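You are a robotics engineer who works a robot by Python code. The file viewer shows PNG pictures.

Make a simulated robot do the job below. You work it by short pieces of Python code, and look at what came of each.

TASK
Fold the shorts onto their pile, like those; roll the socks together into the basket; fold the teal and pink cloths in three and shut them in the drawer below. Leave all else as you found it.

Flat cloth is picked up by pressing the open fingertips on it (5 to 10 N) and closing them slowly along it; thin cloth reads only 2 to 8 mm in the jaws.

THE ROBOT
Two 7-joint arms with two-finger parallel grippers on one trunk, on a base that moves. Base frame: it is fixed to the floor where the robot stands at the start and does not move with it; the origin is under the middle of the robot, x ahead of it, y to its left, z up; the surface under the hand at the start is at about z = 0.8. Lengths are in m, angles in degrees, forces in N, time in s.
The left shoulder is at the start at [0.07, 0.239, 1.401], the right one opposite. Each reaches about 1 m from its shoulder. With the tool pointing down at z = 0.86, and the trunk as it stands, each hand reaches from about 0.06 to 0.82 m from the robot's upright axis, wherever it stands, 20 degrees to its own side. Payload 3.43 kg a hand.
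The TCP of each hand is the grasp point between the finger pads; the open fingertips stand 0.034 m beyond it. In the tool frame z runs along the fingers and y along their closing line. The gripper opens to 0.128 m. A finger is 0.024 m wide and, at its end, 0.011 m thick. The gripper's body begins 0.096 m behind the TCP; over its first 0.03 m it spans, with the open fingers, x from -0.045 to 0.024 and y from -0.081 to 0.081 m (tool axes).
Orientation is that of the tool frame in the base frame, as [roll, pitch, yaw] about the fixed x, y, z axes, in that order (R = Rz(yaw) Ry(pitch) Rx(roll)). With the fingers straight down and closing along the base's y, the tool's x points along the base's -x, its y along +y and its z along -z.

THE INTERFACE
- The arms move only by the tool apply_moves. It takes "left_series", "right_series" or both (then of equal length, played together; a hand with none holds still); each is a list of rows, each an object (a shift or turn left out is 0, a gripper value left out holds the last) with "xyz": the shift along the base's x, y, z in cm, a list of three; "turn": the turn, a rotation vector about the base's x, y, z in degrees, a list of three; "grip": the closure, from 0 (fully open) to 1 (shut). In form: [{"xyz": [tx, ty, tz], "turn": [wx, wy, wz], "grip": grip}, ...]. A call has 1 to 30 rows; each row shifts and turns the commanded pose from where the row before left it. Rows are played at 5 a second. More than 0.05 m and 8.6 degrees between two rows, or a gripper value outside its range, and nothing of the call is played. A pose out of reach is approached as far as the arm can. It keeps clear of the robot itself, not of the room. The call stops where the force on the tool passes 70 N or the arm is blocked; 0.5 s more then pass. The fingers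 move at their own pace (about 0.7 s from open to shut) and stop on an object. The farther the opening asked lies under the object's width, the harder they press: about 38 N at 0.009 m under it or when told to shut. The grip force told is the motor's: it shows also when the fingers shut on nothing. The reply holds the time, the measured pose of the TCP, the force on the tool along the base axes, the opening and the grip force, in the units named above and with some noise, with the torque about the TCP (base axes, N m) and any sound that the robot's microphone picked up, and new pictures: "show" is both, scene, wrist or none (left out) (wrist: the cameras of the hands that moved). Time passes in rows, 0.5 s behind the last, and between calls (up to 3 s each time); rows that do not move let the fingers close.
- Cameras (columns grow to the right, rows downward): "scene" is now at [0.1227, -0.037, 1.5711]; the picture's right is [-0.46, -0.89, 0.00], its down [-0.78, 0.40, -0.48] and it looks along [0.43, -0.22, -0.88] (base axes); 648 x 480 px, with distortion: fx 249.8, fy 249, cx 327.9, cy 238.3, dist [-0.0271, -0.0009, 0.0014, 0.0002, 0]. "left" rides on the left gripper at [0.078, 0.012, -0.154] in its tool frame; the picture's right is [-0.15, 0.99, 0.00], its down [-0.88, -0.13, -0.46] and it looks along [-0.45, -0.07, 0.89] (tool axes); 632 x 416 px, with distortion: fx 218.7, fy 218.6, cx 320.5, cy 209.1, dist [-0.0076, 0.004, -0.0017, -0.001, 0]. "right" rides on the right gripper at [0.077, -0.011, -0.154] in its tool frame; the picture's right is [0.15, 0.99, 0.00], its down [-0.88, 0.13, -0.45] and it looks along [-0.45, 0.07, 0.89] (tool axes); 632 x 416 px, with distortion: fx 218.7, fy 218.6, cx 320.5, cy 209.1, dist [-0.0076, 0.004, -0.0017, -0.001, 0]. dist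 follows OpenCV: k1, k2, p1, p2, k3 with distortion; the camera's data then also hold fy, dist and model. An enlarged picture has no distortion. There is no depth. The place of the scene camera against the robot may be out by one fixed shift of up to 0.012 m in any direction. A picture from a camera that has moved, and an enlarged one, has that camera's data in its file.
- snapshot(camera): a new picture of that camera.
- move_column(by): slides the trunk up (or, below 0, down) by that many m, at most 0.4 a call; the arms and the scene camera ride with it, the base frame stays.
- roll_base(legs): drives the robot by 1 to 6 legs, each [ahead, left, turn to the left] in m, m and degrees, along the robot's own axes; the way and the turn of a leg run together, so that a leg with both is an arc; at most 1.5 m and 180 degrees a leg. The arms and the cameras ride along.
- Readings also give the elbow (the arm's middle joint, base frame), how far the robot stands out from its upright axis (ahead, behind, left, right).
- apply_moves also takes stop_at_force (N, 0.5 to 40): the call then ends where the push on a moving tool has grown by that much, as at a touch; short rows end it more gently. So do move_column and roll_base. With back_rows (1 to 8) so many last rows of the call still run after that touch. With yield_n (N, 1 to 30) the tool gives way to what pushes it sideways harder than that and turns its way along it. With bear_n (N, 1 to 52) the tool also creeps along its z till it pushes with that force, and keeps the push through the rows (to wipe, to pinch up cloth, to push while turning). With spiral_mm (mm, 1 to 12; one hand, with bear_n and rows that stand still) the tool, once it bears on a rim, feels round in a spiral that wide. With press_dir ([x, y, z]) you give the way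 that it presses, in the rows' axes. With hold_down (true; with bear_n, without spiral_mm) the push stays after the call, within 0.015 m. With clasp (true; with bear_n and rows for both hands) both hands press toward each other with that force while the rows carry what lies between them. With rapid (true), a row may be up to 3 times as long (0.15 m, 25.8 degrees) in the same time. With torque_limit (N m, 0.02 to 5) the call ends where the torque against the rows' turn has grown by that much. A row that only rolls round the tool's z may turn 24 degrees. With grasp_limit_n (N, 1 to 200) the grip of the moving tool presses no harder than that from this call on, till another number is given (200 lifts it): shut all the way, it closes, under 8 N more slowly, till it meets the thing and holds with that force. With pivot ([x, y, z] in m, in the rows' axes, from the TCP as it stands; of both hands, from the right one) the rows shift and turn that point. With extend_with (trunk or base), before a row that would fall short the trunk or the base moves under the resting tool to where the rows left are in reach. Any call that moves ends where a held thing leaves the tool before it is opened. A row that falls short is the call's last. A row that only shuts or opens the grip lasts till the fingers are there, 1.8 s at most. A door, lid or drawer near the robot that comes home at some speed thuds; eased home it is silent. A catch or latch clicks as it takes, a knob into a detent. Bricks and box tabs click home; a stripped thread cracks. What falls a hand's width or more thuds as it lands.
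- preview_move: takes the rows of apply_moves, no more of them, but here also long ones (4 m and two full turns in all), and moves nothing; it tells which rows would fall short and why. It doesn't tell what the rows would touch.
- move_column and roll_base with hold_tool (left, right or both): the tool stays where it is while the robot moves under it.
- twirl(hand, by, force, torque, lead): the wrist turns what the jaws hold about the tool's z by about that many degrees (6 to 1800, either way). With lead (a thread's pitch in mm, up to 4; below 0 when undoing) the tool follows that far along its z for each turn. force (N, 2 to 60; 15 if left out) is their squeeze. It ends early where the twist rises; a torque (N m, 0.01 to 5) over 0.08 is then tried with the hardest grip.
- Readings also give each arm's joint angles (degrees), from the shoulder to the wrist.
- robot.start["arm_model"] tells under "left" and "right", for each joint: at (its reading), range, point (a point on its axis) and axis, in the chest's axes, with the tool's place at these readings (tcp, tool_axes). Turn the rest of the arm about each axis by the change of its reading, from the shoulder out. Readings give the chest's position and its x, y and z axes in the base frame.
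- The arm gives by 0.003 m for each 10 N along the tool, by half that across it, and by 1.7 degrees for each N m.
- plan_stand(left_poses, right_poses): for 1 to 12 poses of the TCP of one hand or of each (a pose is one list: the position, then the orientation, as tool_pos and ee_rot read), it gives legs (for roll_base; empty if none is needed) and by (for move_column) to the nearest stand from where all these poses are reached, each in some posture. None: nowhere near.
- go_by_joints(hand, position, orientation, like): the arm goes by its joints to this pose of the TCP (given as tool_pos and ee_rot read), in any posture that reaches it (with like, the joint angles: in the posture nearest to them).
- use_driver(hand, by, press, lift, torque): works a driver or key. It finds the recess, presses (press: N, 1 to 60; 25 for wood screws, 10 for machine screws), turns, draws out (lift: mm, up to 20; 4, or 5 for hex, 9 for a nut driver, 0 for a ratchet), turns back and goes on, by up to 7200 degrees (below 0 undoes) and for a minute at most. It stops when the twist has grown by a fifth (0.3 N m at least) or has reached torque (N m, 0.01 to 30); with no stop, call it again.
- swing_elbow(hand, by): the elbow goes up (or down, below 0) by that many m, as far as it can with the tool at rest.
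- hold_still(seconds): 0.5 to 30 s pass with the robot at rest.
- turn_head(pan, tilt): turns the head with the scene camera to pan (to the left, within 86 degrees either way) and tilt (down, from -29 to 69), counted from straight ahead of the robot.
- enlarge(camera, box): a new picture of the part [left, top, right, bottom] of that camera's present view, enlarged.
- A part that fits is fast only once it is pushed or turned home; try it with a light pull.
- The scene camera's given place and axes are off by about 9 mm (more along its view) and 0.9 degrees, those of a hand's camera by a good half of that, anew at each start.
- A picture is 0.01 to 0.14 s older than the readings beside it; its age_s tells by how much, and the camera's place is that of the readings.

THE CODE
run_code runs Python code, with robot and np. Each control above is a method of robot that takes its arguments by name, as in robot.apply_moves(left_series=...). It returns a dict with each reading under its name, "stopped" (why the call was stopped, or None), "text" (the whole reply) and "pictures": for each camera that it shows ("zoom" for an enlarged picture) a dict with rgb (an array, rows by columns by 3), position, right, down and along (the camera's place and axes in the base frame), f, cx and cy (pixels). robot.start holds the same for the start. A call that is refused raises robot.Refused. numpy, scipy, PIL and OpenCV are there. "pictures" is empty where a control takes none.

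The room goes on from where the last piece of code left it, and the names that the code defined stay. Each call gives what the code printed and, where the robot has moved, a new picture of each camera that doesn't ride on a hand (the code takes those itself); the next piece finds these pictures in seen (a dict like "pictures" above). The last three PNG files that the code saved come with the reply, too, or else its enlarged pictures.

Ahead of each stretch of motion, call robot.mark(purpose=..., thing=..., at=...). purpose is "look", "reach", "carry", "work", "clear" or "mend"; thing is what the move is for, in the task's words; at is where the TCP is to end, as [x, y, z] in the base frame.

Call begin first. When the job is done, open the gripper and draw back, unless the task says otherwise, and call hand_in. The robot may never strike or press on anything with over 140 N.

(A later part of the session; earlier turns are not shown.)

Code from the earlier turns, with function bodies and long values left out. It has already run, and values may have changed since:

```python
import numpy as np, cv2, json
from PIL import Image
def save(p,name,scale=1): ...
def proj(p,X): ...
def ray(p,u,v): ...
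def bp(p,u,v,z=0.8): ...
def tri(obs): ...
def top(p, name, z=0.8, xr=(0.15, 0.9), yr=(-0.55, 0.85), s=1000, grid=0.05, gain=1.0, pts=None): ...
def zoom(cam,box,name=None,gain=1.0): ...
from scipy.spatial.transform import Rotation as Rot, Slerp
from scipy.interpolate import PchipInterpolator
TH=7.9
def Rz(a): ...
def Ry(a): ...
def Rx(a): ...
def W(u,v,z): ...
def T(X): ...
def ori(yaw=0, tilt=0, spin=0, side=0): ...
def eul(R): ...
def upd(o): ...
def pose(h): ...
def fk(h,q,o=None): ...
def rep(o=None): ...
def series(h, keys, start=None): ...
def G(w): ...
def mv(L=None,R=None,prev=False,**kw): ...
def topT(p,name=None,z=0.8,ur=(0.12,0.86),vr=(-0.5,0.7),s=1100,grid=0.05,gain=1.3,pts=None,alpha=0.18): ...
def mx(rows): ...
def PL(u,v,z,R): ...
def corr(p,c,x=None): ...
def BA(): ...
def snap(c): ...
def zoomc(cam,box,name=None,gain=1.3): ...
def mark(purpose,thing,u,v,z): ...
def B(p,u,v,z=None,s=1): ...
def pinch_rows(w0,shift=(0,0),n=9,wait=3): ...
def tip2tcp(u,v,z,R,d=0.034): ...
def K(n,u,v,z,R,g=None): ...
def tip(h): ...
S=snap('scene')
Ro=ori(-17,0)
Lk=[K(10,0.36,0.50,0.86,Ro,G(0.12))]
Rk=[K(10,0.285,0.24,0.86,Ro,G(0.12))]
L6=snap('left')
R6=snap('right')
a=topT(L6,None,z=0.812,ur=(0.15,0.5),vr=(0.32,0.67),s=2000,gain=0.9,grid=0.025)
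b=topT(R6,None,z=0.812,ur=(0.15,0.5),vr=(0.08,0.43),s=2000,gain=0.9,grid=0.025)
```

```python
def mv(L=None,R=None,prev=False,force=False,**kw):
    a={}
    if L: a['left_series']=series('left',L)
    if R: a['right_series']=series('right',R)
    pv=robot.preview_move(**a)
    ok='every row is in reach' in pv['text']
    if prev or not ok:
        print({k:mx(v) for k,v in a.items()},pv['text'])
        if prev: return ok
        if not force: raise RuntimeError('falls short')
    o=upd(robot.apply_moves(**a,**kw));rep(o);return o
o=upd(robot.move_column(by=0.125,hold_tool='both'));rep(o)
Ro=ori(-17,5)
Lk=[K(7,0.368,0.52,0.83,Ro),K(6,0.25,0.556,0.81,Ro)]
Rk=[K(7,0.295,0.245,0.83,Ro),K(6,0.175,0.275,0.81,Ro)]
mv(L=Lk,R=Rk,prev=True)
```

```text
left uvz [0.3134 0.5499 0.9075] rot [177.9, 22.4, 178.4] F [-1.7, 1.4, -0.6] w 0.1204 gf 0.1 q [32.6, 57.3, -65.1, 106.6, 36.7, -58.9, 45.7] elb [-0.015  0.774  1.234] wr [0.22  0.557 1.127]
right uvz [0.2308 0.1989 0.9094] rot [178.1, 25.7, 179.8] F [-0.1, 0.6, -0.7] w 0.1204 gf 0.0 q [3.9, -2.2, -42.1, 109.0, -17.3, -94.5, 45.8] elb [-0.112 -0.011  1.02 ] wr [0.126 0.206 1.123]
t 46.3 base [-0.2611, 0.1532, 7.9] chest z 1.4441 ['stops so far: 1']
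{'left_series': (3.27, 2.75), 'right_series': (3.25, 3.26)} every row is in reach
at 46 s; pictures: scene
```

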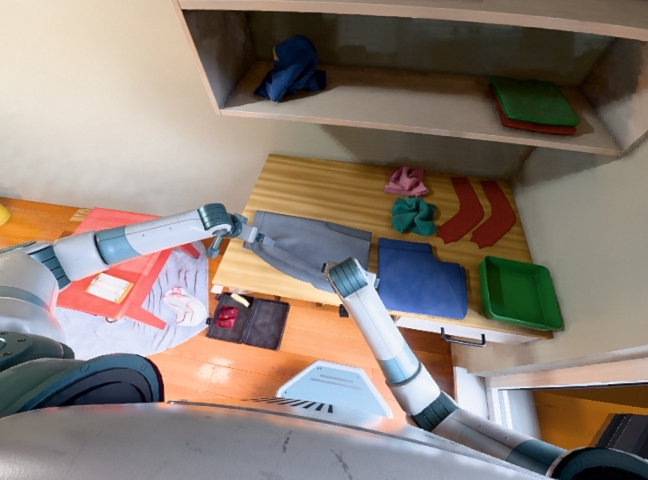

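```python
mark('mend','brush out the turned-back edge of the shorts',0.296,0.243,0.842)
Lk=[K(7,0.372,0.52,0.84,ori(-15,0)),K(3,0.370,0.52,0.815,ori(-15,0))]
Rk=[K(7,0.298,0.243,0.84,ori(-10,0)),K(3,0.296,0.243,0.815,ori(-10,0))]
o=mv(L=Lk,R=Rk)
z=[{'xyz':[0,0,0]}]*5
o=upd(robot.apply_moves(left_series=z,right_series=z,bear_n=3));rep(o)
print(tip('left'),tip('right'))
save(np.hstack([snap('left')['rgb'],snap('right')['rgb']]),'l.png',1.2)
```

```text
left uvz [0.3702 0.5198 0.8498] rot [180.0, 0.1, 172.9] F [0.0, 0.0, 0.2] w 0.1204 gf 0.1 q [45.1, 39.5, -69.7, 75.7, 59.1, -72.0, 20.0] elb [0.092 0.679 1.206] wr [0.367 0.521 1.088]
right uvz [0.2958 0.2438 0.8496] rot [-179.8, 0.2, 177.9] F [-0.5, 0.1, 0.6] w 0.1204 gf 0.0 q [23.7, -8.6, -38.2, 74.4, 7.8, -98.0, 49.4] elb [0.029 0.035 1.072] wr [0.293 0.246 1.087]
t 48.9 base [-0.2611, 0.1532, 7.9] chest z 1.4462 ["left joints allow a turn about the tool's z of: [200.0, -220.0]", "right joints allow a turn about the tool's z of: [0.0, -260.0]", 'stops so far: 1']
left uvz [0.3697 0.5205 0.8443] rot [180.0, 0.2, 172.9] F [0.1, -0.1, 0.7] w 0.1204 gf 0.2 q [44.7, 39.2, -69.7, 75.0, 59.0, -71.4, 19.6] elb [0.092 0.677 1.203] wr [0.366 0.521 1.082]
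right uvz [0.2961 0.2438 0.8445] rot [-179.8, 0.2, 177.9] F [-0.5, 0.4, 0.5] w 0.1204 gf 0.2 q [23.7, -8.6, -38.2, 73.6, 7.8, -97.2, 49.3] elb [0.029 0.035 1.072] wr [0.293 0.245 1.082]
t 50.4 base [-0.2611, 0.1532, 7.9] chest z 1.4462 ["left joints allow a turn about the tool's z of: [200.0, -220.0]", "right joints allow a turn about the tool's z of: [0.0, -260.0]", 'stops so far: 1']
[0.3698 0.5205 0.8103] [0.2962 0.2437 0.8105]
at 50 s; pictures: scene, l.png
```

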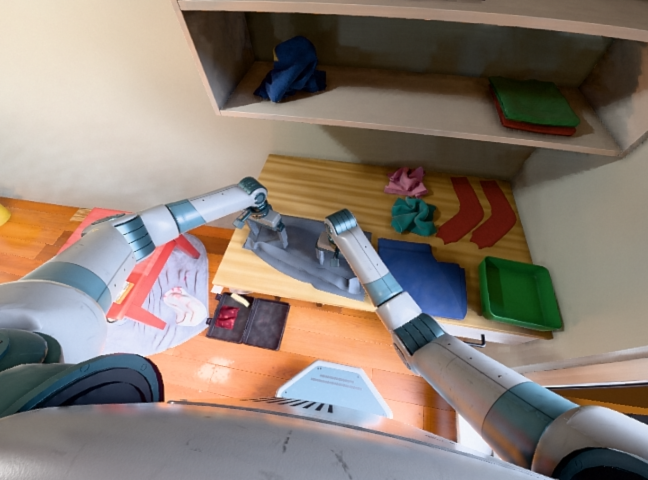

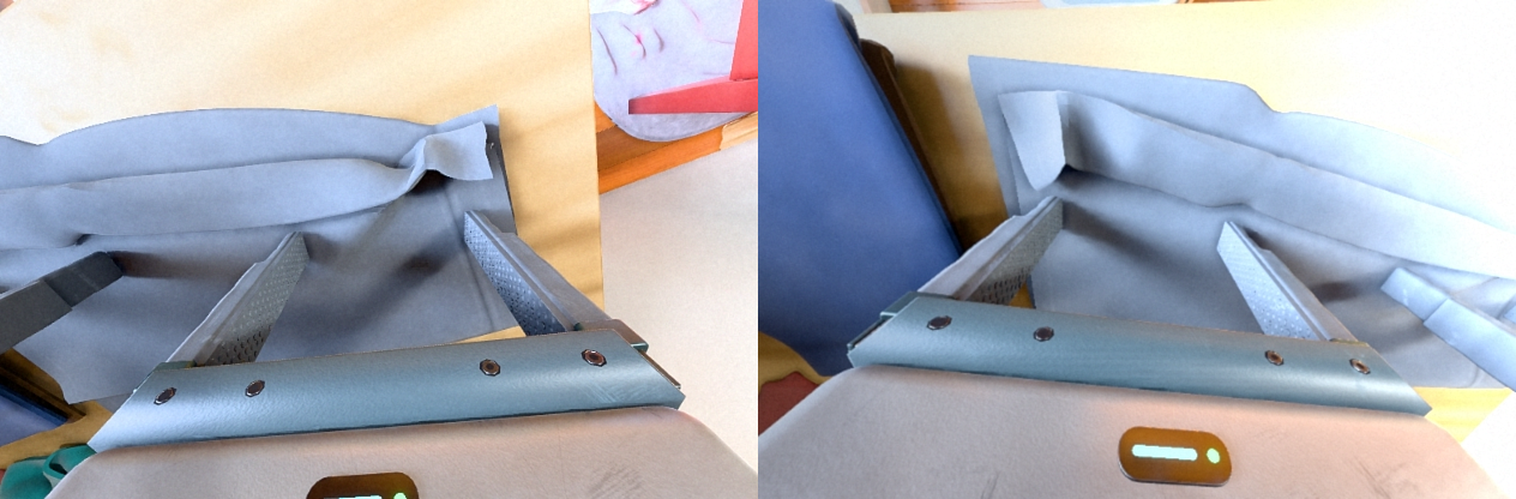

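```python
mark('mend','brush out the turned-back edge of the shorts',0.18,0.26,0.841)
Lk=[K(1,0.368,0.521,0.8072,ori(-15,0)),K(6,0.308,0.531,0.8072,ori(-15,0))]
Rk=[K(1,0.294,0.244,0.8072,ori(-10,0)),K(6,0.234,0.252,0.8072,ori(-10,0))]
o=mv(L=Lk,R=Rk)
print(tip('left'),tip('right'))
save(np.hstack([snap('left')['rgb'],snap('right')['rgb']]),'l.png',1.2)
zoomc('scene',[225,185,395,315],'z1.png',1.0)
```

```text
left uvz [0.3089 0.5307 0.8418] rot [-179.9, -0.3, 172.8] F [0.3, 0.0, 1.9] w 0.1204 gf 0.2 q [39.9, 45.5, -69.7, 86.5, 56.7, -71.3, 25.3] elb [0.052 0.714 1.205] wr [0.307 0.532 1.079]
right uvz [0.2341 0.2514 0.8413] rot [180.0, -0.3, 177.9] F [-0.4, 0.1, 0.8] w 0.1204 gf 0.0 q [18.2, -6.0, -43.6, 83.1, 8.6, -100.3, 54.9] elb [-0.009  0.018  1.051] wr [0.233 0.252 1.079]
t 52.4 base [-0.2611, 0.1532, 7.9] chest z 1.4457 ["left joints allow a turn about the tool's z of: [210.0, -210.0]", "right joints allow a turn about the tool's z of: [0.0, -270.0]", 'stops so far: 1']
[0.3087 0.5307 0.8078] [0.2339 0.2514 0.8073]
at 53 s; pictures: scene, l.png, z1.png
```

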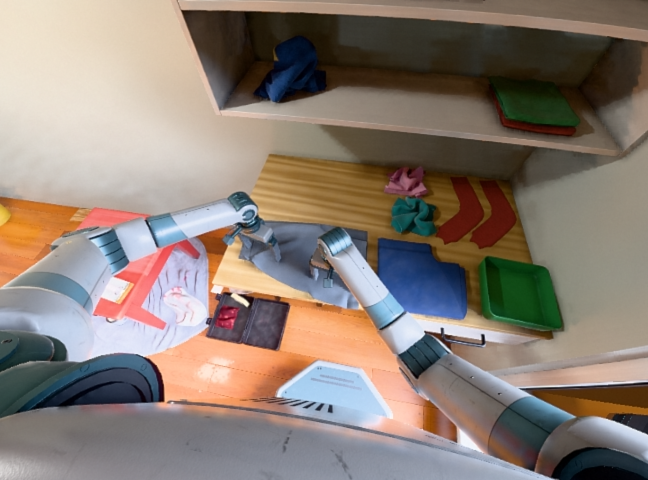

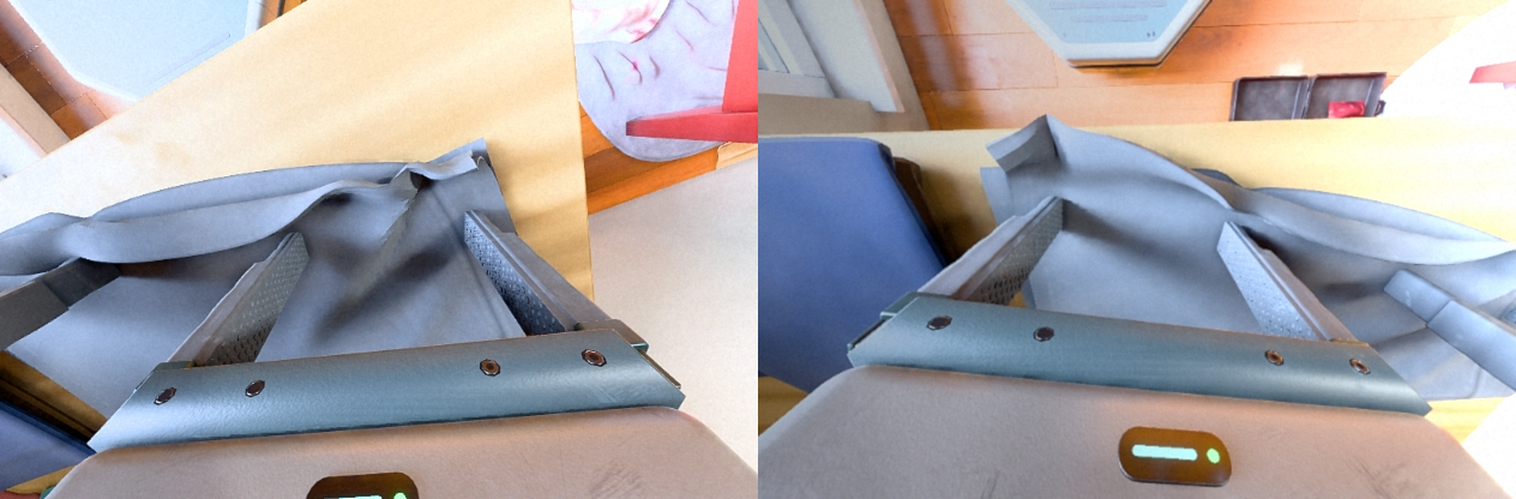

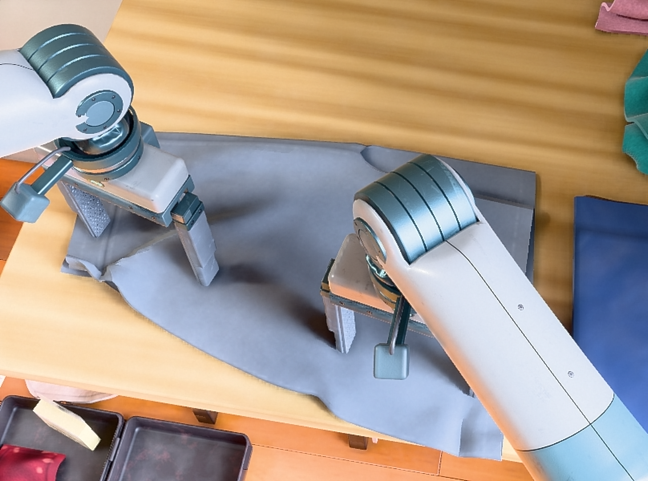

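```python
Z=zoomc('scene',[225,185,395,315],None)
topT(Z,'t0.png',z=0.81,ur=(0.1,0.56),vr=(0.05,0.7),s=1800,gain=1)
L6=snap('left');R6=snap('right')
a=topT(L6,None,z=0.812,ur=(0.1,0.45),vr=(0.32,0.67),s=2000,gain=0.9,grid=0.05);b=topT(R6,None,z=0.812,ur=(0.1,0.45),vr=(0.08,0.43),s=2000,gain=0.9,grid=0.05)
Image.fromarray(np.hstack([a,b])).save('t1.png')
a=zoomc('left',[170,90,430,260],None)['rgb'];b=zoomc('right',[160,70,460,266],None)['rgb']
save(np.hstack([a[:410],b[:410]]),'z1.png',1.2)
```

```text
at 53 s; pictures: t0.png, t1.png, z1.png
```

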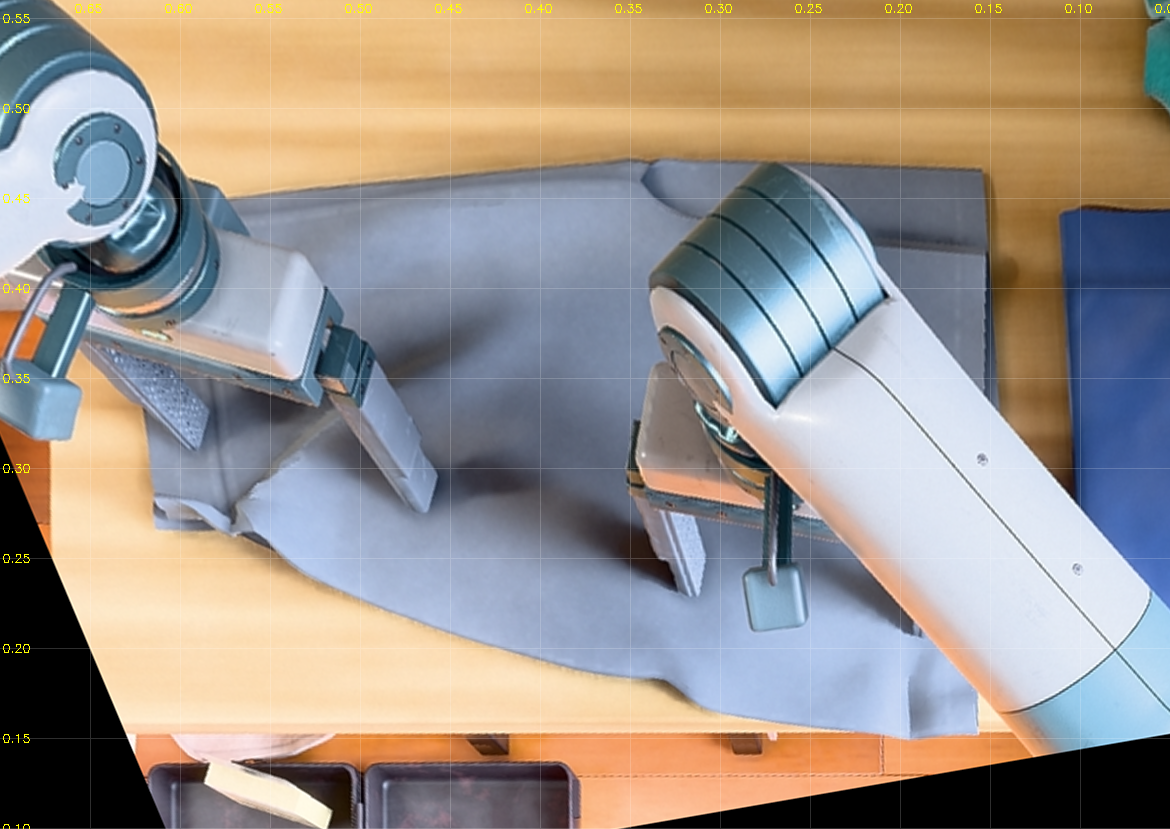

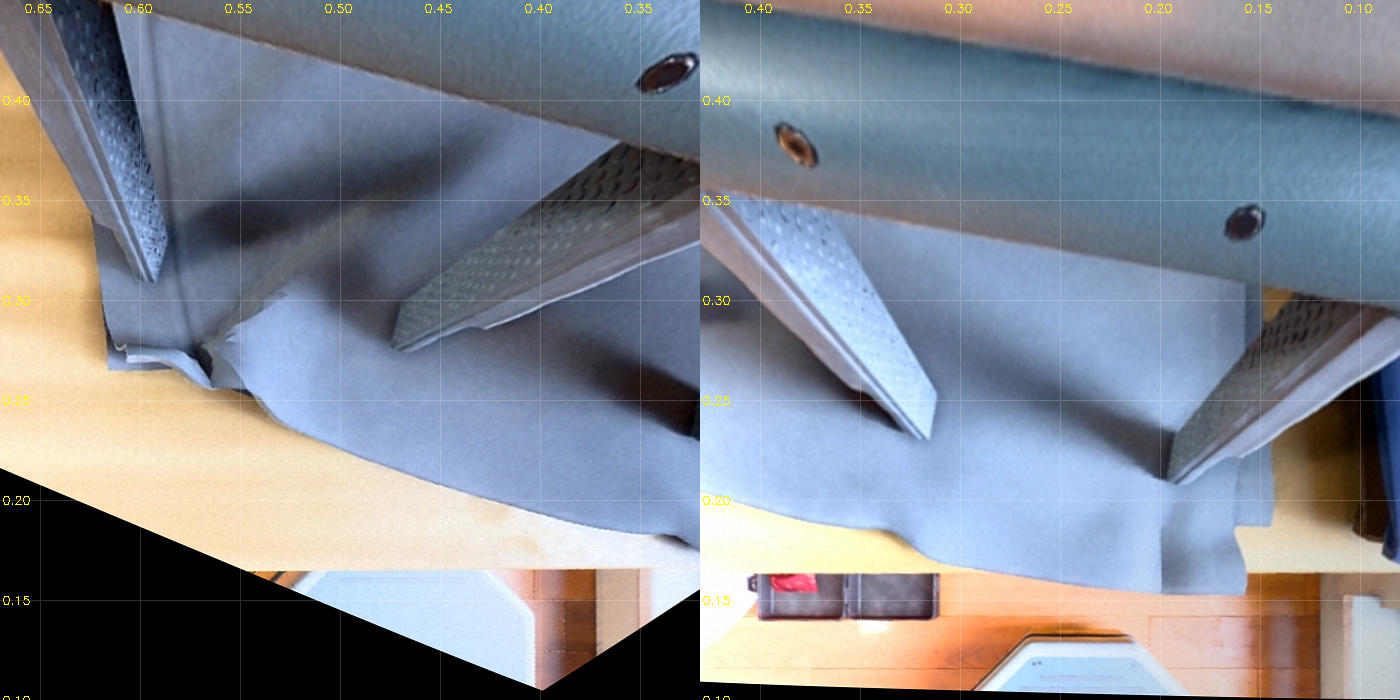

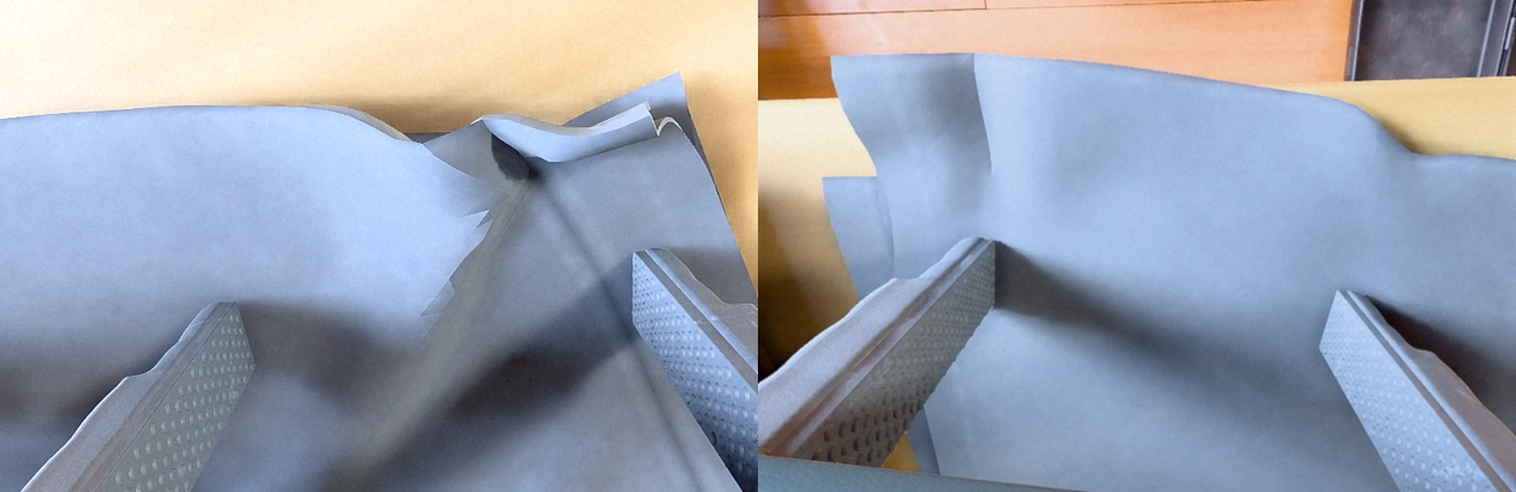

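```python
mark('reach','the waistband of the shorts',0.36,0.587,0.84)
Lk=[K(3,0.312,0.532,0.845,ori(-13,0)),K(6,0.365,0.587,0.875,ori(0,5),G(0.044))]
Rk=[K(3,0.234,0.245,0.85,ori(-10,2)),K(6,0.19,0.04,0.91,ori(0,15),G(0.05))]
o=mv(L=Lk,R=Rk)
Z=zoomc('scene',[225,185,395,315],None)
topT(Z,'t0.png',z=0.808,ur=(0.1,0.56),vr=(0.05,0.7),s=1800,gain=1)
L6=snap('left')
topT(L6,'t1.png',z=0.808,ur=(0.15,0.52),vr=(0.32,0.7),s=2000,gain=0.9,grid=0.05)
```

```text
Traceback (most recent call last):
  File "code28", line 5, in <module>
    o=mv(L=Lk,R=Rk)
  File "code24", line 12, in mv
    o=upd(robot.apply_moves(**a,**kw));rep(o);return o
          ~~~~~~~~~~~~~~~~~^^^^^^^^^^
Refused: row 9 steps farther than a row can; nothing moved
at 53 s; pictures: scene
```

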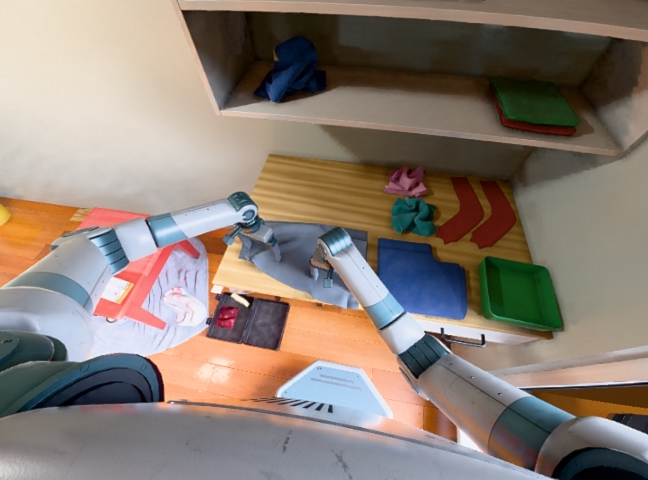

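```python
from scipy.interpolate import CubicHermiteSpline
def series(h,keys,start=None):
    p0,R0=start or pose(h)
    ts=[0];Ps=[p0];Rs=[R0];gs=[]
    for k in keys:
        n,p,R,g=(list(k)+[None]*3)[:4]
        ts.append(ts[-1]+n);Ps.append(Ps[-1] if p is None else W(*p));Rs.append(Rs[-1] if R is None else R);gs.append(g)
    N=ts[-1];tt=np.arange(N+1);Ps=np.array(Ps)
    D=PchipInterpolator(ts,T(Ps),axis=0).derivative()(ts)
    D[0]=0.5*T(Ps[1]-Ps[0])/ts[1];D[-1]=0.5*T(Ps[-1]-Ps[-2])/(ts[-1]-ts[-2])
    P=CubicHermiteSpline(ts,T(Ps),D,axis=0)(tt)@Rz(TH).T
    RR=Slerp(ts,Rot.from_matrix(Rs))(tt)
    rows=[{'xyz':[float(x) for x in (P[i]-P[i-1])*100],'turn':[float(x) for x in np.degrees((RR[i]*RR[i-1].inv()).as_rotvec())]} for i in range(1,N+1)]
    for j,g in enumerate(gs):
        if g is None: continue
        if isinstance(g,tuple):
            n=ts[j+1]-ts[j]
            for i in range(n): rows[ts[j]+i]['grip']=float(g[0]+(g[1]-g[0])*(i+1)/n)
        else: rows[ts[j]]['grip']=float(g)
    return rows
def mv(L=None,R=None,prev=False,force=False,**kw):
    for f in (1,1.15,1.3,1.5,1.75,2,2.5):
        a={}
        for h,ks in (('left',L),('right',R)):
            if not ks: continue
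            c=np.round(np.cumsum([k[0] for k in ks])*f).astype(int);n=np.diff(np.r_[0,c])
            a[h+'_series']=series(h,[(int(m),)+tuple(k[1:]) for m,k in zip(n,ks)])
        if all(mx(v)[0]<4.95 and mx(v)[1]<8.5 for v in a.values()): break
    N=len(list(a.values())[0])
    assert N<=30,('too many rows',N)
    pv=robot.preview_move(**a)
    ok='every row is in reach' in pv['text']
    if prev or not ok:
        print(N,{k:mx(v) for k,v in a.items()},pv['text'])
        if prev: return ok
        if not force: raise RuntimeError('falls short')
    o=upd(robot.apply_moves(**a,**kw));rep(o);return o
mark('reach','the waistband of the shorts',0.36,0.587,0.84)
Lk=[K(3,0.312,0.532,0.845,ori(-13,0)),K(7,0.365,0.587,0.875,ori(0,5),G(0.044))]
Rk=[K(3,0.234,0.245,0.85,ori(-10,2)),K(7,0.19,0.04,0.91,ori(0,15),G(0.05))]
o=mv(L=Lk,R=Rk)
Z=zoomc('scene',[225,185,395,315],None)
topT(Z,'t0.png',z=0.808,ur=(0.1,0.56),vr=(0.05,0.7),s=1800,gain=1)
L6=snap('left')
topT(L6,'t1.png',z=0.808,ur=(0.15,0.52),vr=(0.32,0.7),s=2000,gain=0.9,grid=0.05)
```

```text
left uvz [0.3617 0.5874 0.9086] rot [180.0, 5.0, -171.8] F [-0.6, -0.4, -0.6] w 0.044 gf 0.1 q [42.8, 49.9, -63.2, 86.1, 59.0, -72.6, 33.5] elb [0.049 0.738 1.236] wr [0.338 0.588 1.145]
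right uvz [0.1806 0.0399 0.9433] rot [180.0, 15.0, -172.0] F [0.0, 0.4, -0.1] w 0.0504 gf 0.1 q [6.7, 22.4, -38.9, 128.0, 12.2, -106.6, 46.2] elb [-0.092 -0.195  1.048] wr [0.117 0.04  1.172]
t 55.6 base [-0.2611, 0.1532, 7.9] chest z 1.4454 ["left joints allow a turn about the tool's z of: [210.0, -220.0]", "right joints allow a turn about the tool's z of: [100.0, -300.0]", 'stops so far: 1']
at 56 s; pictures: scene, t0.png, t1.png
```

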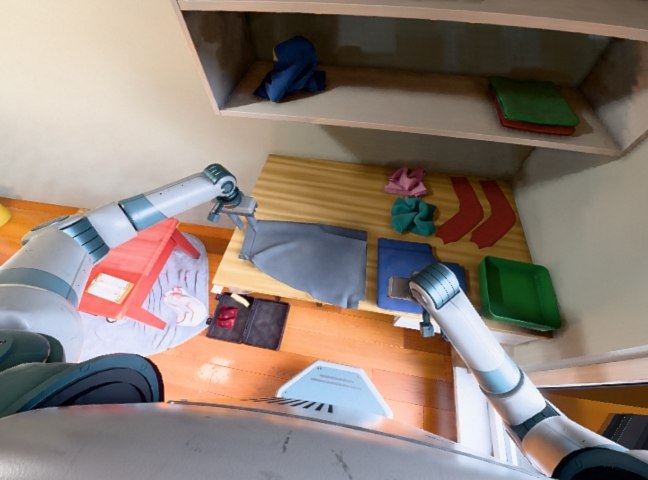

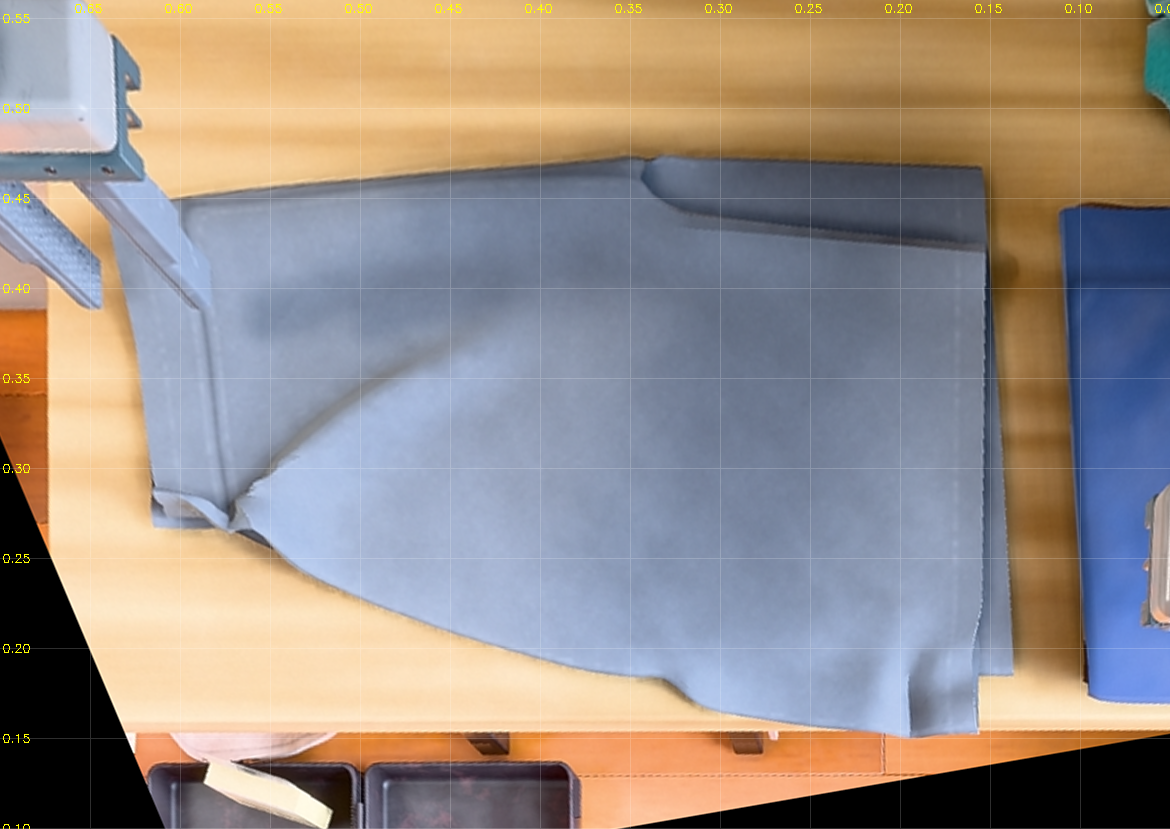

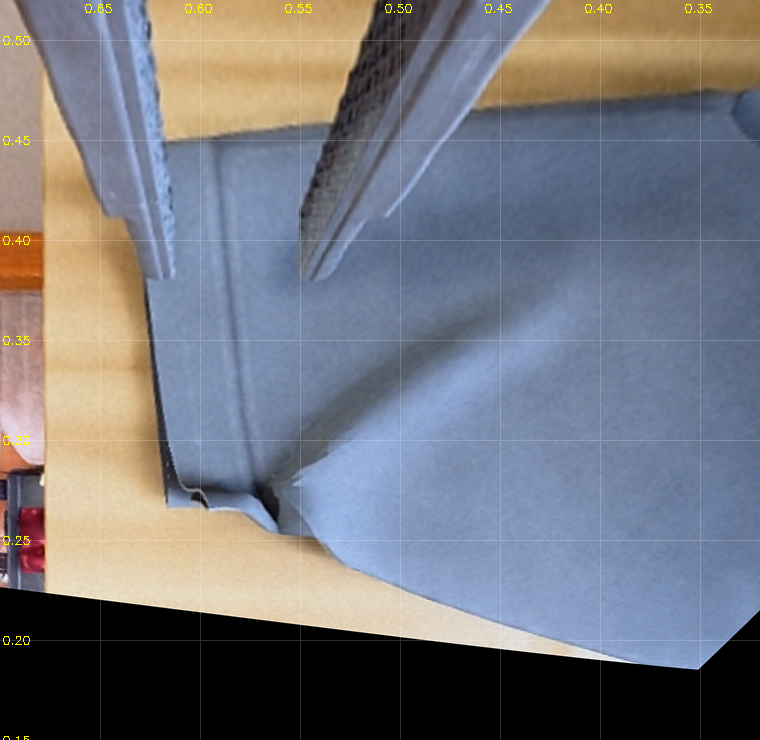

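```python
def press(hands,n=7,rows=6,**kw):
    z=[{'xyz':[0,0,0]}]*rows
    return {h+'_series':list(z) for h in hands}
def pinch(spec,N=7,pre=5,n=9,wait=3):
    # spec: hand -> (opening, (du,dv) shift while closing)
    a={h+'_series':[{'xyz':[0,0,0]}]*pre+pinch_rows(w,sh,n,wait) for h,(w,sh) in spec.items()}
    o=upd(robot.apply_moves(**a,bear_n=N,press_dir=[0,0,-1]));rep(o);return o
o=mv(L=[K(5,0.358,0.590,0.811,ori(6,0))])
o=upd(robot.apply_moves(**press(['left']),bear_n=8));rep(o);print(tip('left'))
o=pinch({'left':(0.044,(0.002,-0.019))},N=8,pre=0)
save(snap('left'),'l.png',1.5)
```

```text
left uvz [0.3575 0.59   0.8448] rot [-180.0, 0.0, -166.3] F [0.2, 0.1, -0.1] w 0.044 gf 0.0 q [41.6, 44.2, -64.8, 73.6, 60.6, -70.4, 32.7] elb [0.064 0.706 1.21 ] wr [0.355 0.591 1.083]
right uvz [0.1808 0.0402 0.9433] rot [-179.9, 14.9, -172.1] F [-0.6, 0.2, 0.0] w 0.0504 gf 0.1 q [6.8, 22.3, -39.0, 127.9, 12.1, -106.7, 46.2] elb [-0.092 -0.194  1.049] wr [0.117 0.041 1.173]
t 57.6 base [-0.2611, 0.1532, 7.9] chest z 1.446 ["left joints allow a turn about the tool's z of: [210.0, -220.0]", 'stops so far: 1']
left uvz [0.3576 0.5904 0.8394] rot [180.0, 0.0, -166.2] F [-1.6, -0.2, 8.4] w 0.0437 gf 0.1 q [41.4, 43.7, -64.8, 72.3, 60.6, -69.8, 32.0] elb [0.063 0.703 1.208] wr [0.355 0.592 1.077]
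right uvz [0.1805 0.0399 0.9433] rot [180.0, 15.0, -172.1] F [-0.5, 0.0, 0.0] w 0.0504 gf 0.1 q [6.8, 22.3, -39.0, 127.8, 12.1, -106.6, 46.2] elb [-0.093 -0.194  1.049] wr [0.116 0.041 1.173]
t 59.0 base [-0.2611, 0.1532, 7.9] chest z 1.4461 ["left joints allow a turn about the tool's z of: [210.0, -220.0]", 'stops so far: 1']
[0.3576 0.5904 0.8054]
left uvz [0.3601 0.572  0.8395] rot [179.7, 0.2, -166.0] F [-1.6, 2.9, 7.8] w 0.0104 gf 37.9 q [41.5, 42.3, -65.0, 73.3, 59.0, -70.7, 34.7] elb [0.068 0.695 1.203] wr [0.357 0.571 1.077]
right uvz [0.1805 0.0401 0.9435] rot [-179.9, 15.0, -172.1] F [-0.5, 0.1, -0.1] w 0.0504 gf 0.1 q [6.8, 22.3, -39.0, 127.8, 12.1, -106.6, 46.2] elb [-0.092 -0.194  1.049] wr [0.117 0.041 1.173]
t 61.6 base [-0.2611, 0.1532, 7.9] chest z 1.446 ["left joints allow a turn about the tool's z of: [210.0, -210.0]", 'stops so far: 1']
at 62 s; pictures: scene, l.png
```

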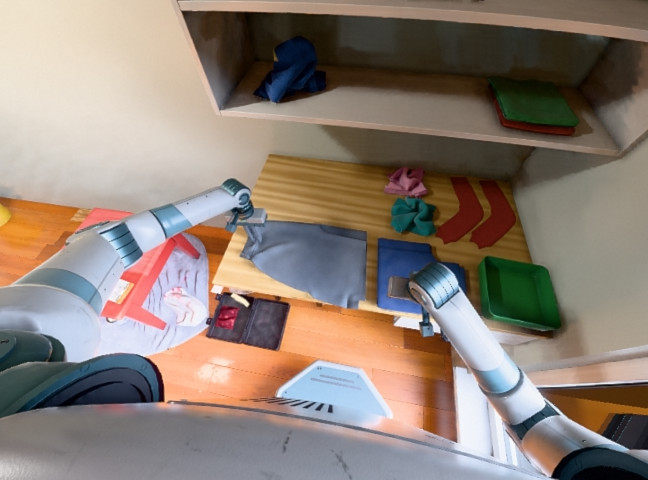

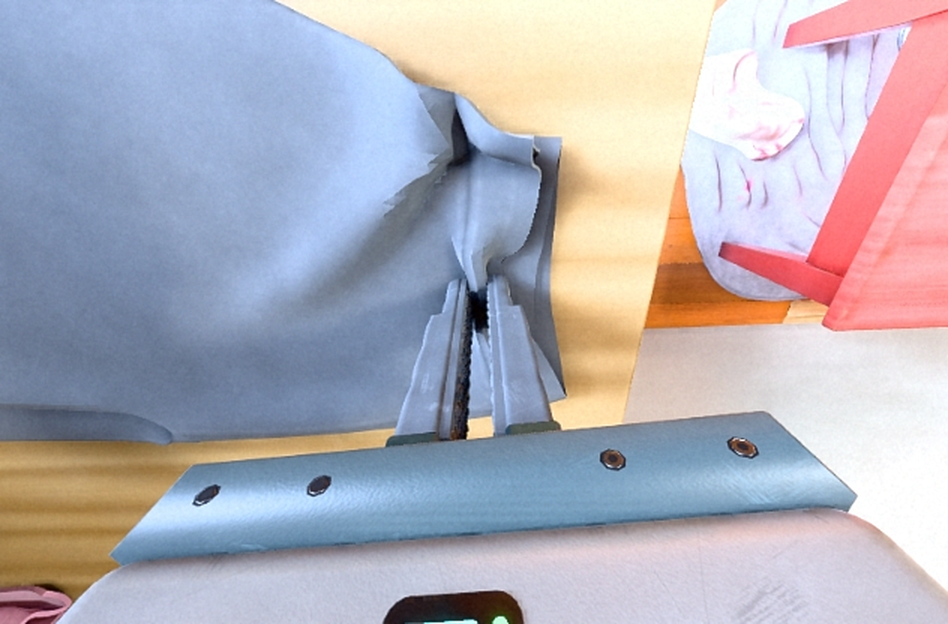

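```python
zoomc('left',[260,80,440,280],'z1.png',1.0)
topT(snap('left'),'t1.png',z=0.805,ur=(0.22,0.5),vr=(0.45,0.7),s=2500,gain=0.9,grid=0.025)
```

```text
at 62 s; pictures: z1.png, t1.png
```

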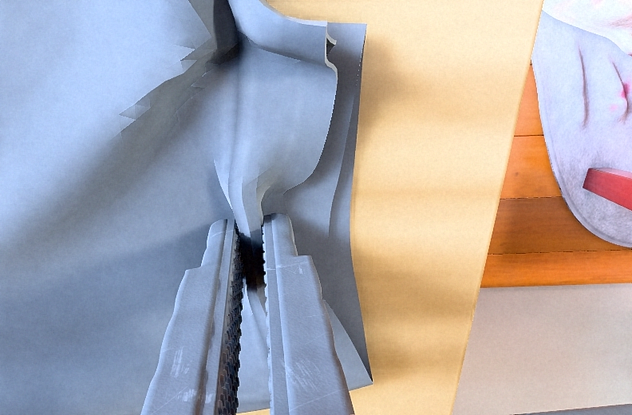

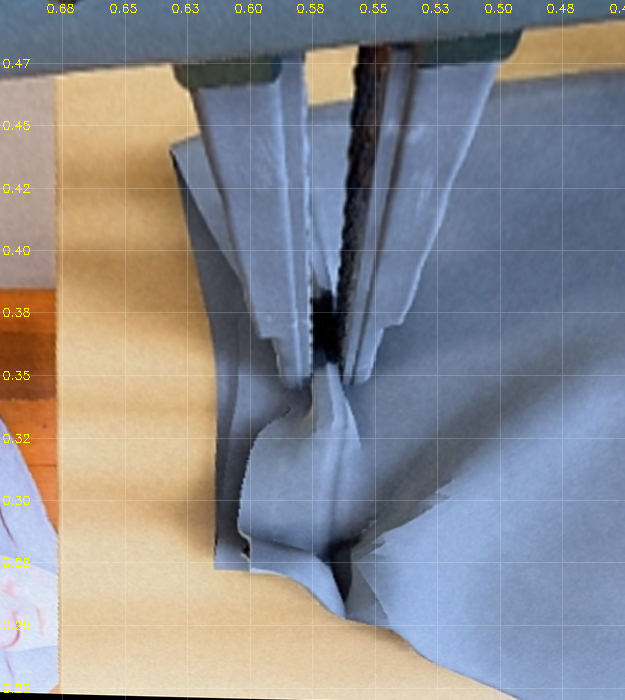

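```python
mark('work','fold the waist of the shorts over onto the hems',0.375,0.2,0.86)
o=mv(L=[K(5,0.362,0.545,0.85,ori(5,0),1.0)])
zoomc('left',[230,60,450,300],'z1.png',1.0)
zoomc('scene',[225,190,325,290],'z2.png',1.0)
```

```text
left uvz [0.3604 0.5443 0.8804] rot [-179.9, 0.2, -167.0] F [-0.2, 0.2, -0.6] w 0.0104 gf 38.1 q [43.2, 43.4, -64.3, 81.1, 59.0, -76.0, 38.9] elb [0.073 0.702 1.213] wr [0.357 0.545 1.118]
right uvz [0.1807 0.0402 0.9435] rot [-179.9, 14.9, -172.1] F [-0.6, 0.3, 0.2] w 0.0504 gf 0.1 q [6.8, 22.3, -39.0, 127.9, 12.1, -106.7, 46.2] elb [-0.092 -0.194  1.049] wr [0.117 0.041 1.173]
t 63.3 base [-0.2611, 0.1532, 7.9] chest z 1.446 ["left joints allow a turn about the tool's z of: [220.0, -200.0]", 'stops so far: 1']
at 63 s; pictures: scene, z1.png, z2.png
```

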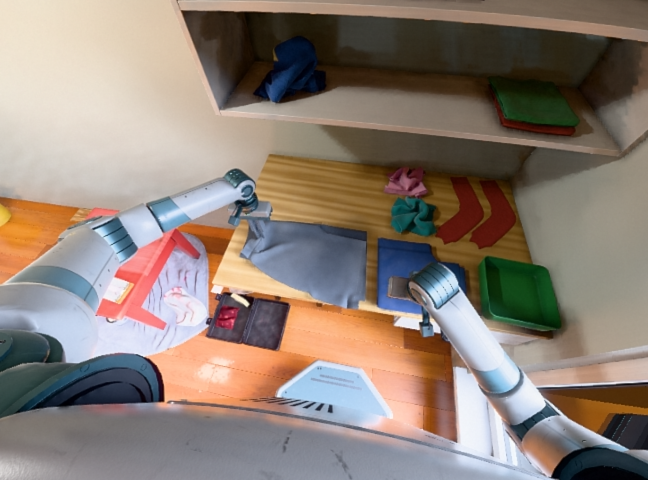

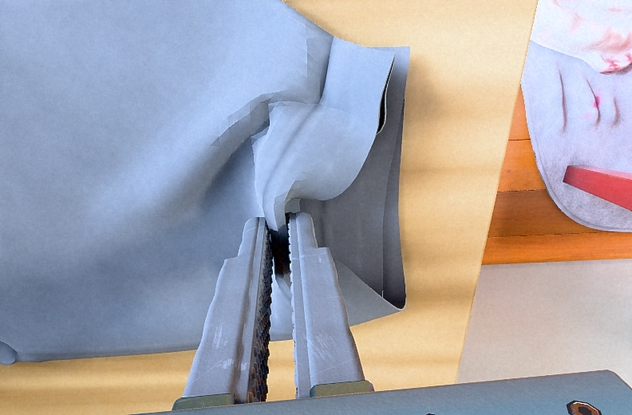

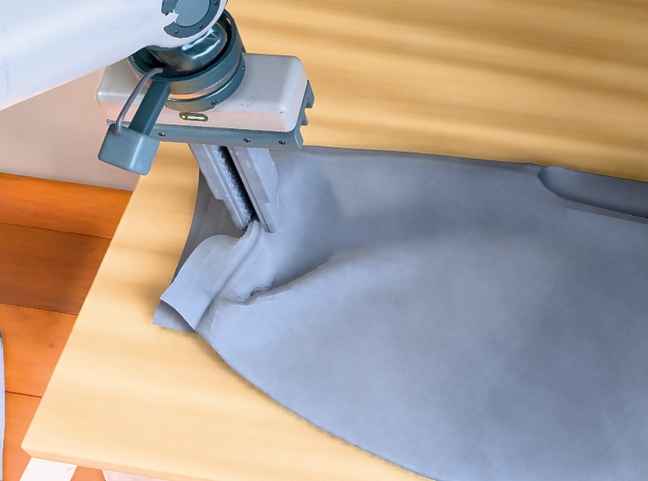

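```python
mark('mend','grip both halves of the waistband anew',0.358,0.61,0.84)
o=mv(L=[K(5,0.358,0.592,0.813,ori(6,0),1.0),K(2,0.358,0.598,0.812,ori(6,0),G(0.03)),K(2,0.358,0.606,0.815,ori(6,0),G(0.055)),K(3,0.358,0.612,0.835,ori(6,0),G(0.066))])
zoomc('left',[230,60,450,300],'z1.png',1.0)
topT(snap('left'),'t1.png',z=0.805,ur=(0.22,0.5),vr=(0.45,0.7),s=2500,gain=0.9,grid=0.025)
zoomc('scene',[225,190,325,290],'z2.png',1.0)
```

```text
left uvz [0.3581 0.6117 0.8688] rot [-179.9, -0.2, -166.6] F [-0.2, -0.6, 0.0] w 0.0664 gf 0.0 q [41.9, 46.7, -62.5, 75.2, 62.0, -72.8, 30.5] elb [0.057 0.721 1.221] wr [0.356 0.613 1.107]
right uvz [0.1807 0.0404 0.9434] rot [-179.9, 15.0, -172.1] F [-0.6, 0.6, 0.4] w 0.0504 gf 0.1 q [6.8, 22.3, -39.0, 127.9, 12.1, -106.7, 46.2] elb [-0.092 -0.194  1.049] wr [0.117 0.042 1.173]
t 66.1 base [-0.2611, 0.1532, 7.9] chest z 1.446 ["left joints allow a turn about the tool's z of: [200.0, -220.0]", 'stops so far: 1']
at 66 s; pictures: scene, z1.png, t1.png, z2.png
```

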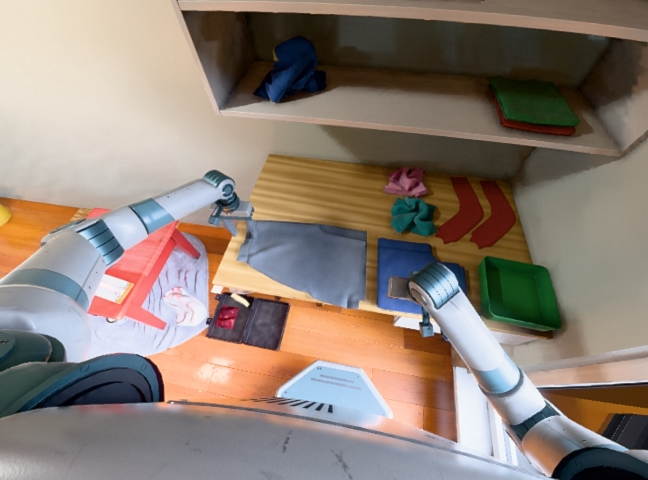

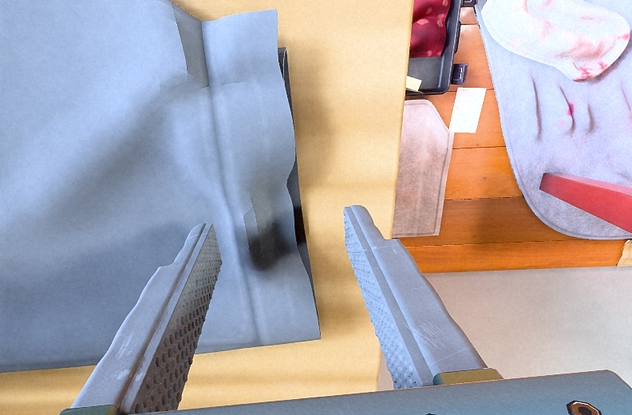

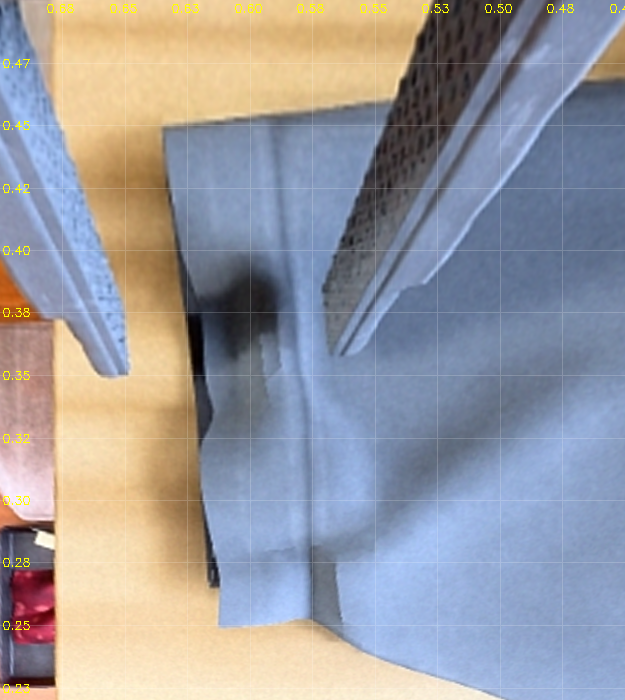

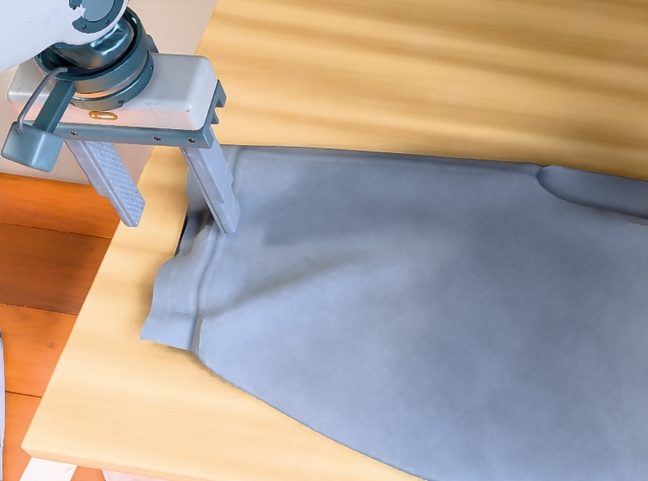

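```python
o=mv(L=[K(4,0.358,0.600,0.809,ori(6,0,side=-3.5))])
o=upd(robot.apply_moves(**press(['left'],rows=5),bear_n=9));print(tip('left'),o['left_wrist_force'],o['left_moment'])
def close_rows(w0,w1,shift,n,turn=(0,0,0)):
    d=W(shift[0],shift[1],0)*100/n;t=W(*turn)/n
    return [{'xyz':[float(d[0]),float(d[1]),0.0],'turn':[float(a) for a in t],'grip':G(w0+(w1-w0)*(i+1)/n)} for i in range(n)]
o=upd(robot.apply_moves(left_series=close_rows(0.066,0.032,(0.002,-0.017),7,(-2.5,0,0)),bear_n=9,press_dir=[0,0,-1]));rep(o);print(tip('left'),o['left_moment'])
zoomc('left',[250,100,420,260],'z1.png',1.0)
```

```text
left uvz [0.3585 0.6022 0.8424] rot [-176.2, 0.0, -165.5] F [-0.1, 0.1, 0.7] w 0.0664 gf 0.1 q [39.7, 44.9, -61.1, 71.1, 64.2, -68.6, 27.7] elb [0.054 0.711 1.206] wr [0.354 0.619 1.079]
right uvz [0.1808 0.0402 0.9434] rot [-179.9, 14.9, -172.1] F [-0.6, 0.4, 0.0] w 0.0504 gf 0.0 q [6.8, 22.3, -39.0, 127.9, 12.1, -106.7, 46.2] elb [-0.092 -0.194  1.049] wr [0.117 0.041 1.173]
t 67.5 base [-0.2611, 0.1532, 7.9] chest z 1.446 ["left joints allow a turn about the tool's z of: [200.0, -220.0]", 'stops so far: 1']
[0.3588 0.6002 0.8031] [-2.7, 1.2, 9.5] [-0.01, 0.05, 0.05]
left uvz [0.3608 0.5864 0.8373] rot [-173.9, 0.0, -165.9] F [-1.3, 2.4, 8.9] w 0.0319 gf 0.0 q [39.3, 43.6, -60.3, 70.0, 65.4, -67.7, 26.2] elb [0.056 0.704 1.201] wr [0.356 0.612 1.074]
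right uvz [0.1805 0.0402 0.9434] rot [-179.9, 15.0, -172.1] F [-0.6, 1.0, 0.2] w 0.0504 gf 0.0 q [6.8, 22.3, -39.0, 127.8, 12.1, -106.6, 46.2] elb [-0.093 -0.194  1.049] wr [0.116 0.041 1.173]
t 70.6 base [-0.2611, 0.1532, 7.9] chest z 1.446 ["left joints allow a turn about the tool's z of: [200.0, -220.0]", 'stops so far: 1']
[0.3612 0.5828 0.8035] [-0.01, -0.09, 0.0]
at 71 s; pictures: scene, z1.png
```

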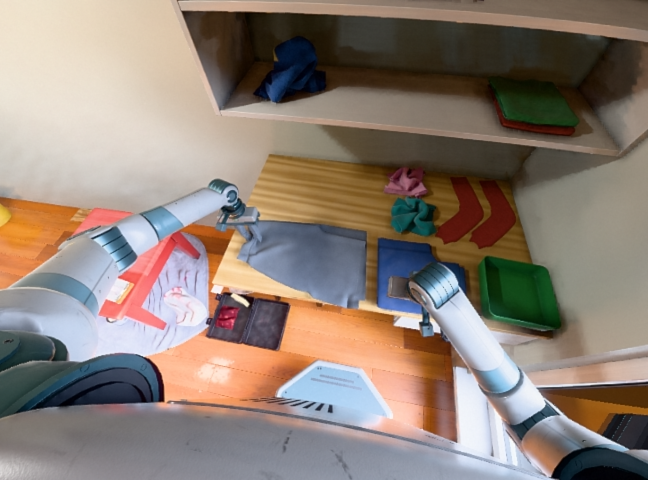

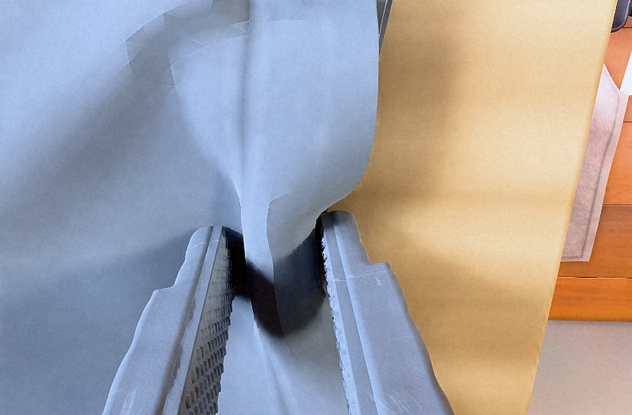

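```python
o=upd(robot.apply_moves(left_series=close_rows(0.032,0.0,(0.001,-0.010),6,(-1.5,0,0))+[{'xyz':[0,0,0],'grip':1.0}]*3,bear_n=9,press_dir=[0,0,-1]));rep(o);print(tip('left'))
mark('work','fold the waist of the shorts over onto the hems',0.375,0.2,0.86)
o=mv(L=[K(5,0.364,0.535,0.85,ori(5,0,side=-3),1.0)])
zoomc('left',[230,60,450,300],'z1.png',1.0)
zoomc('scene',[225,190,325,290],'z2.png',1.0)
```

```text
left uvz [0.3629 0.5759 0.8403] rot [-172.7, -0.2, -165.8] F [0.3, 3.1, 9.7] w 0.0078 gf 30.2 q [39.3, 43.2, -59.8, 70.4, 66.1, -67.9, 26.5] elb [0.057 0.701 1.199] wr [0.358 0.606 1.076]
right uvz [0.1805 0.0401 0.9435] rot [180.0, 15.0, -172.1] F [-0.3, 0.6, 0.1] w 0.0504 gf 0.1 q [6.8, 22.3, -39.0, 127.8, 12.1, -106.6, 46.2] elb [-0.092 -0.194  1.049] wr [0.117 0.041 1.173]
t 72.5 base [-0.2611, 0.1532, 7.9] chest z 1.446 ["left joints allow a turn about the tool's z of: [200.0, -220.0]", 'stops so far: 1']
[0.3633 0.5716 0.8066]
left uvz [0.3623 0.5354 0.8807] rot [-176.8, -0.5, -167.0] F [-0.4, 0.2, -0.7] w 0.0073 gf 28.7 q [42.0, 42.8, -61.6, 80.1, 60.9, -75.8, 36.6] elb [0.071 0.699 1.208] wr [0.36  0.549 1.118]
right uvz [0.1808 0.0401 0.9435] rot [-179.9, 14.9, -172.1] F [-0.7, 0.6, -0.1] w 0.0504 gf 0.0 q [6.8, 22.3, -39.0, 127.9, 12.1, -106.7, 46.2] elb [-0.092 -0.194  1.049] wr [0.117 0.041 1.173]
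t 74.0 base [-0.2611, 0.1531, 7.9] chest z 1.446 ["left joints allow a turn about the tool's z of: [210.0, -200.0]", 'stops so far: 1']
at 74 s; pictures: scene, z1.png, z2.png
```

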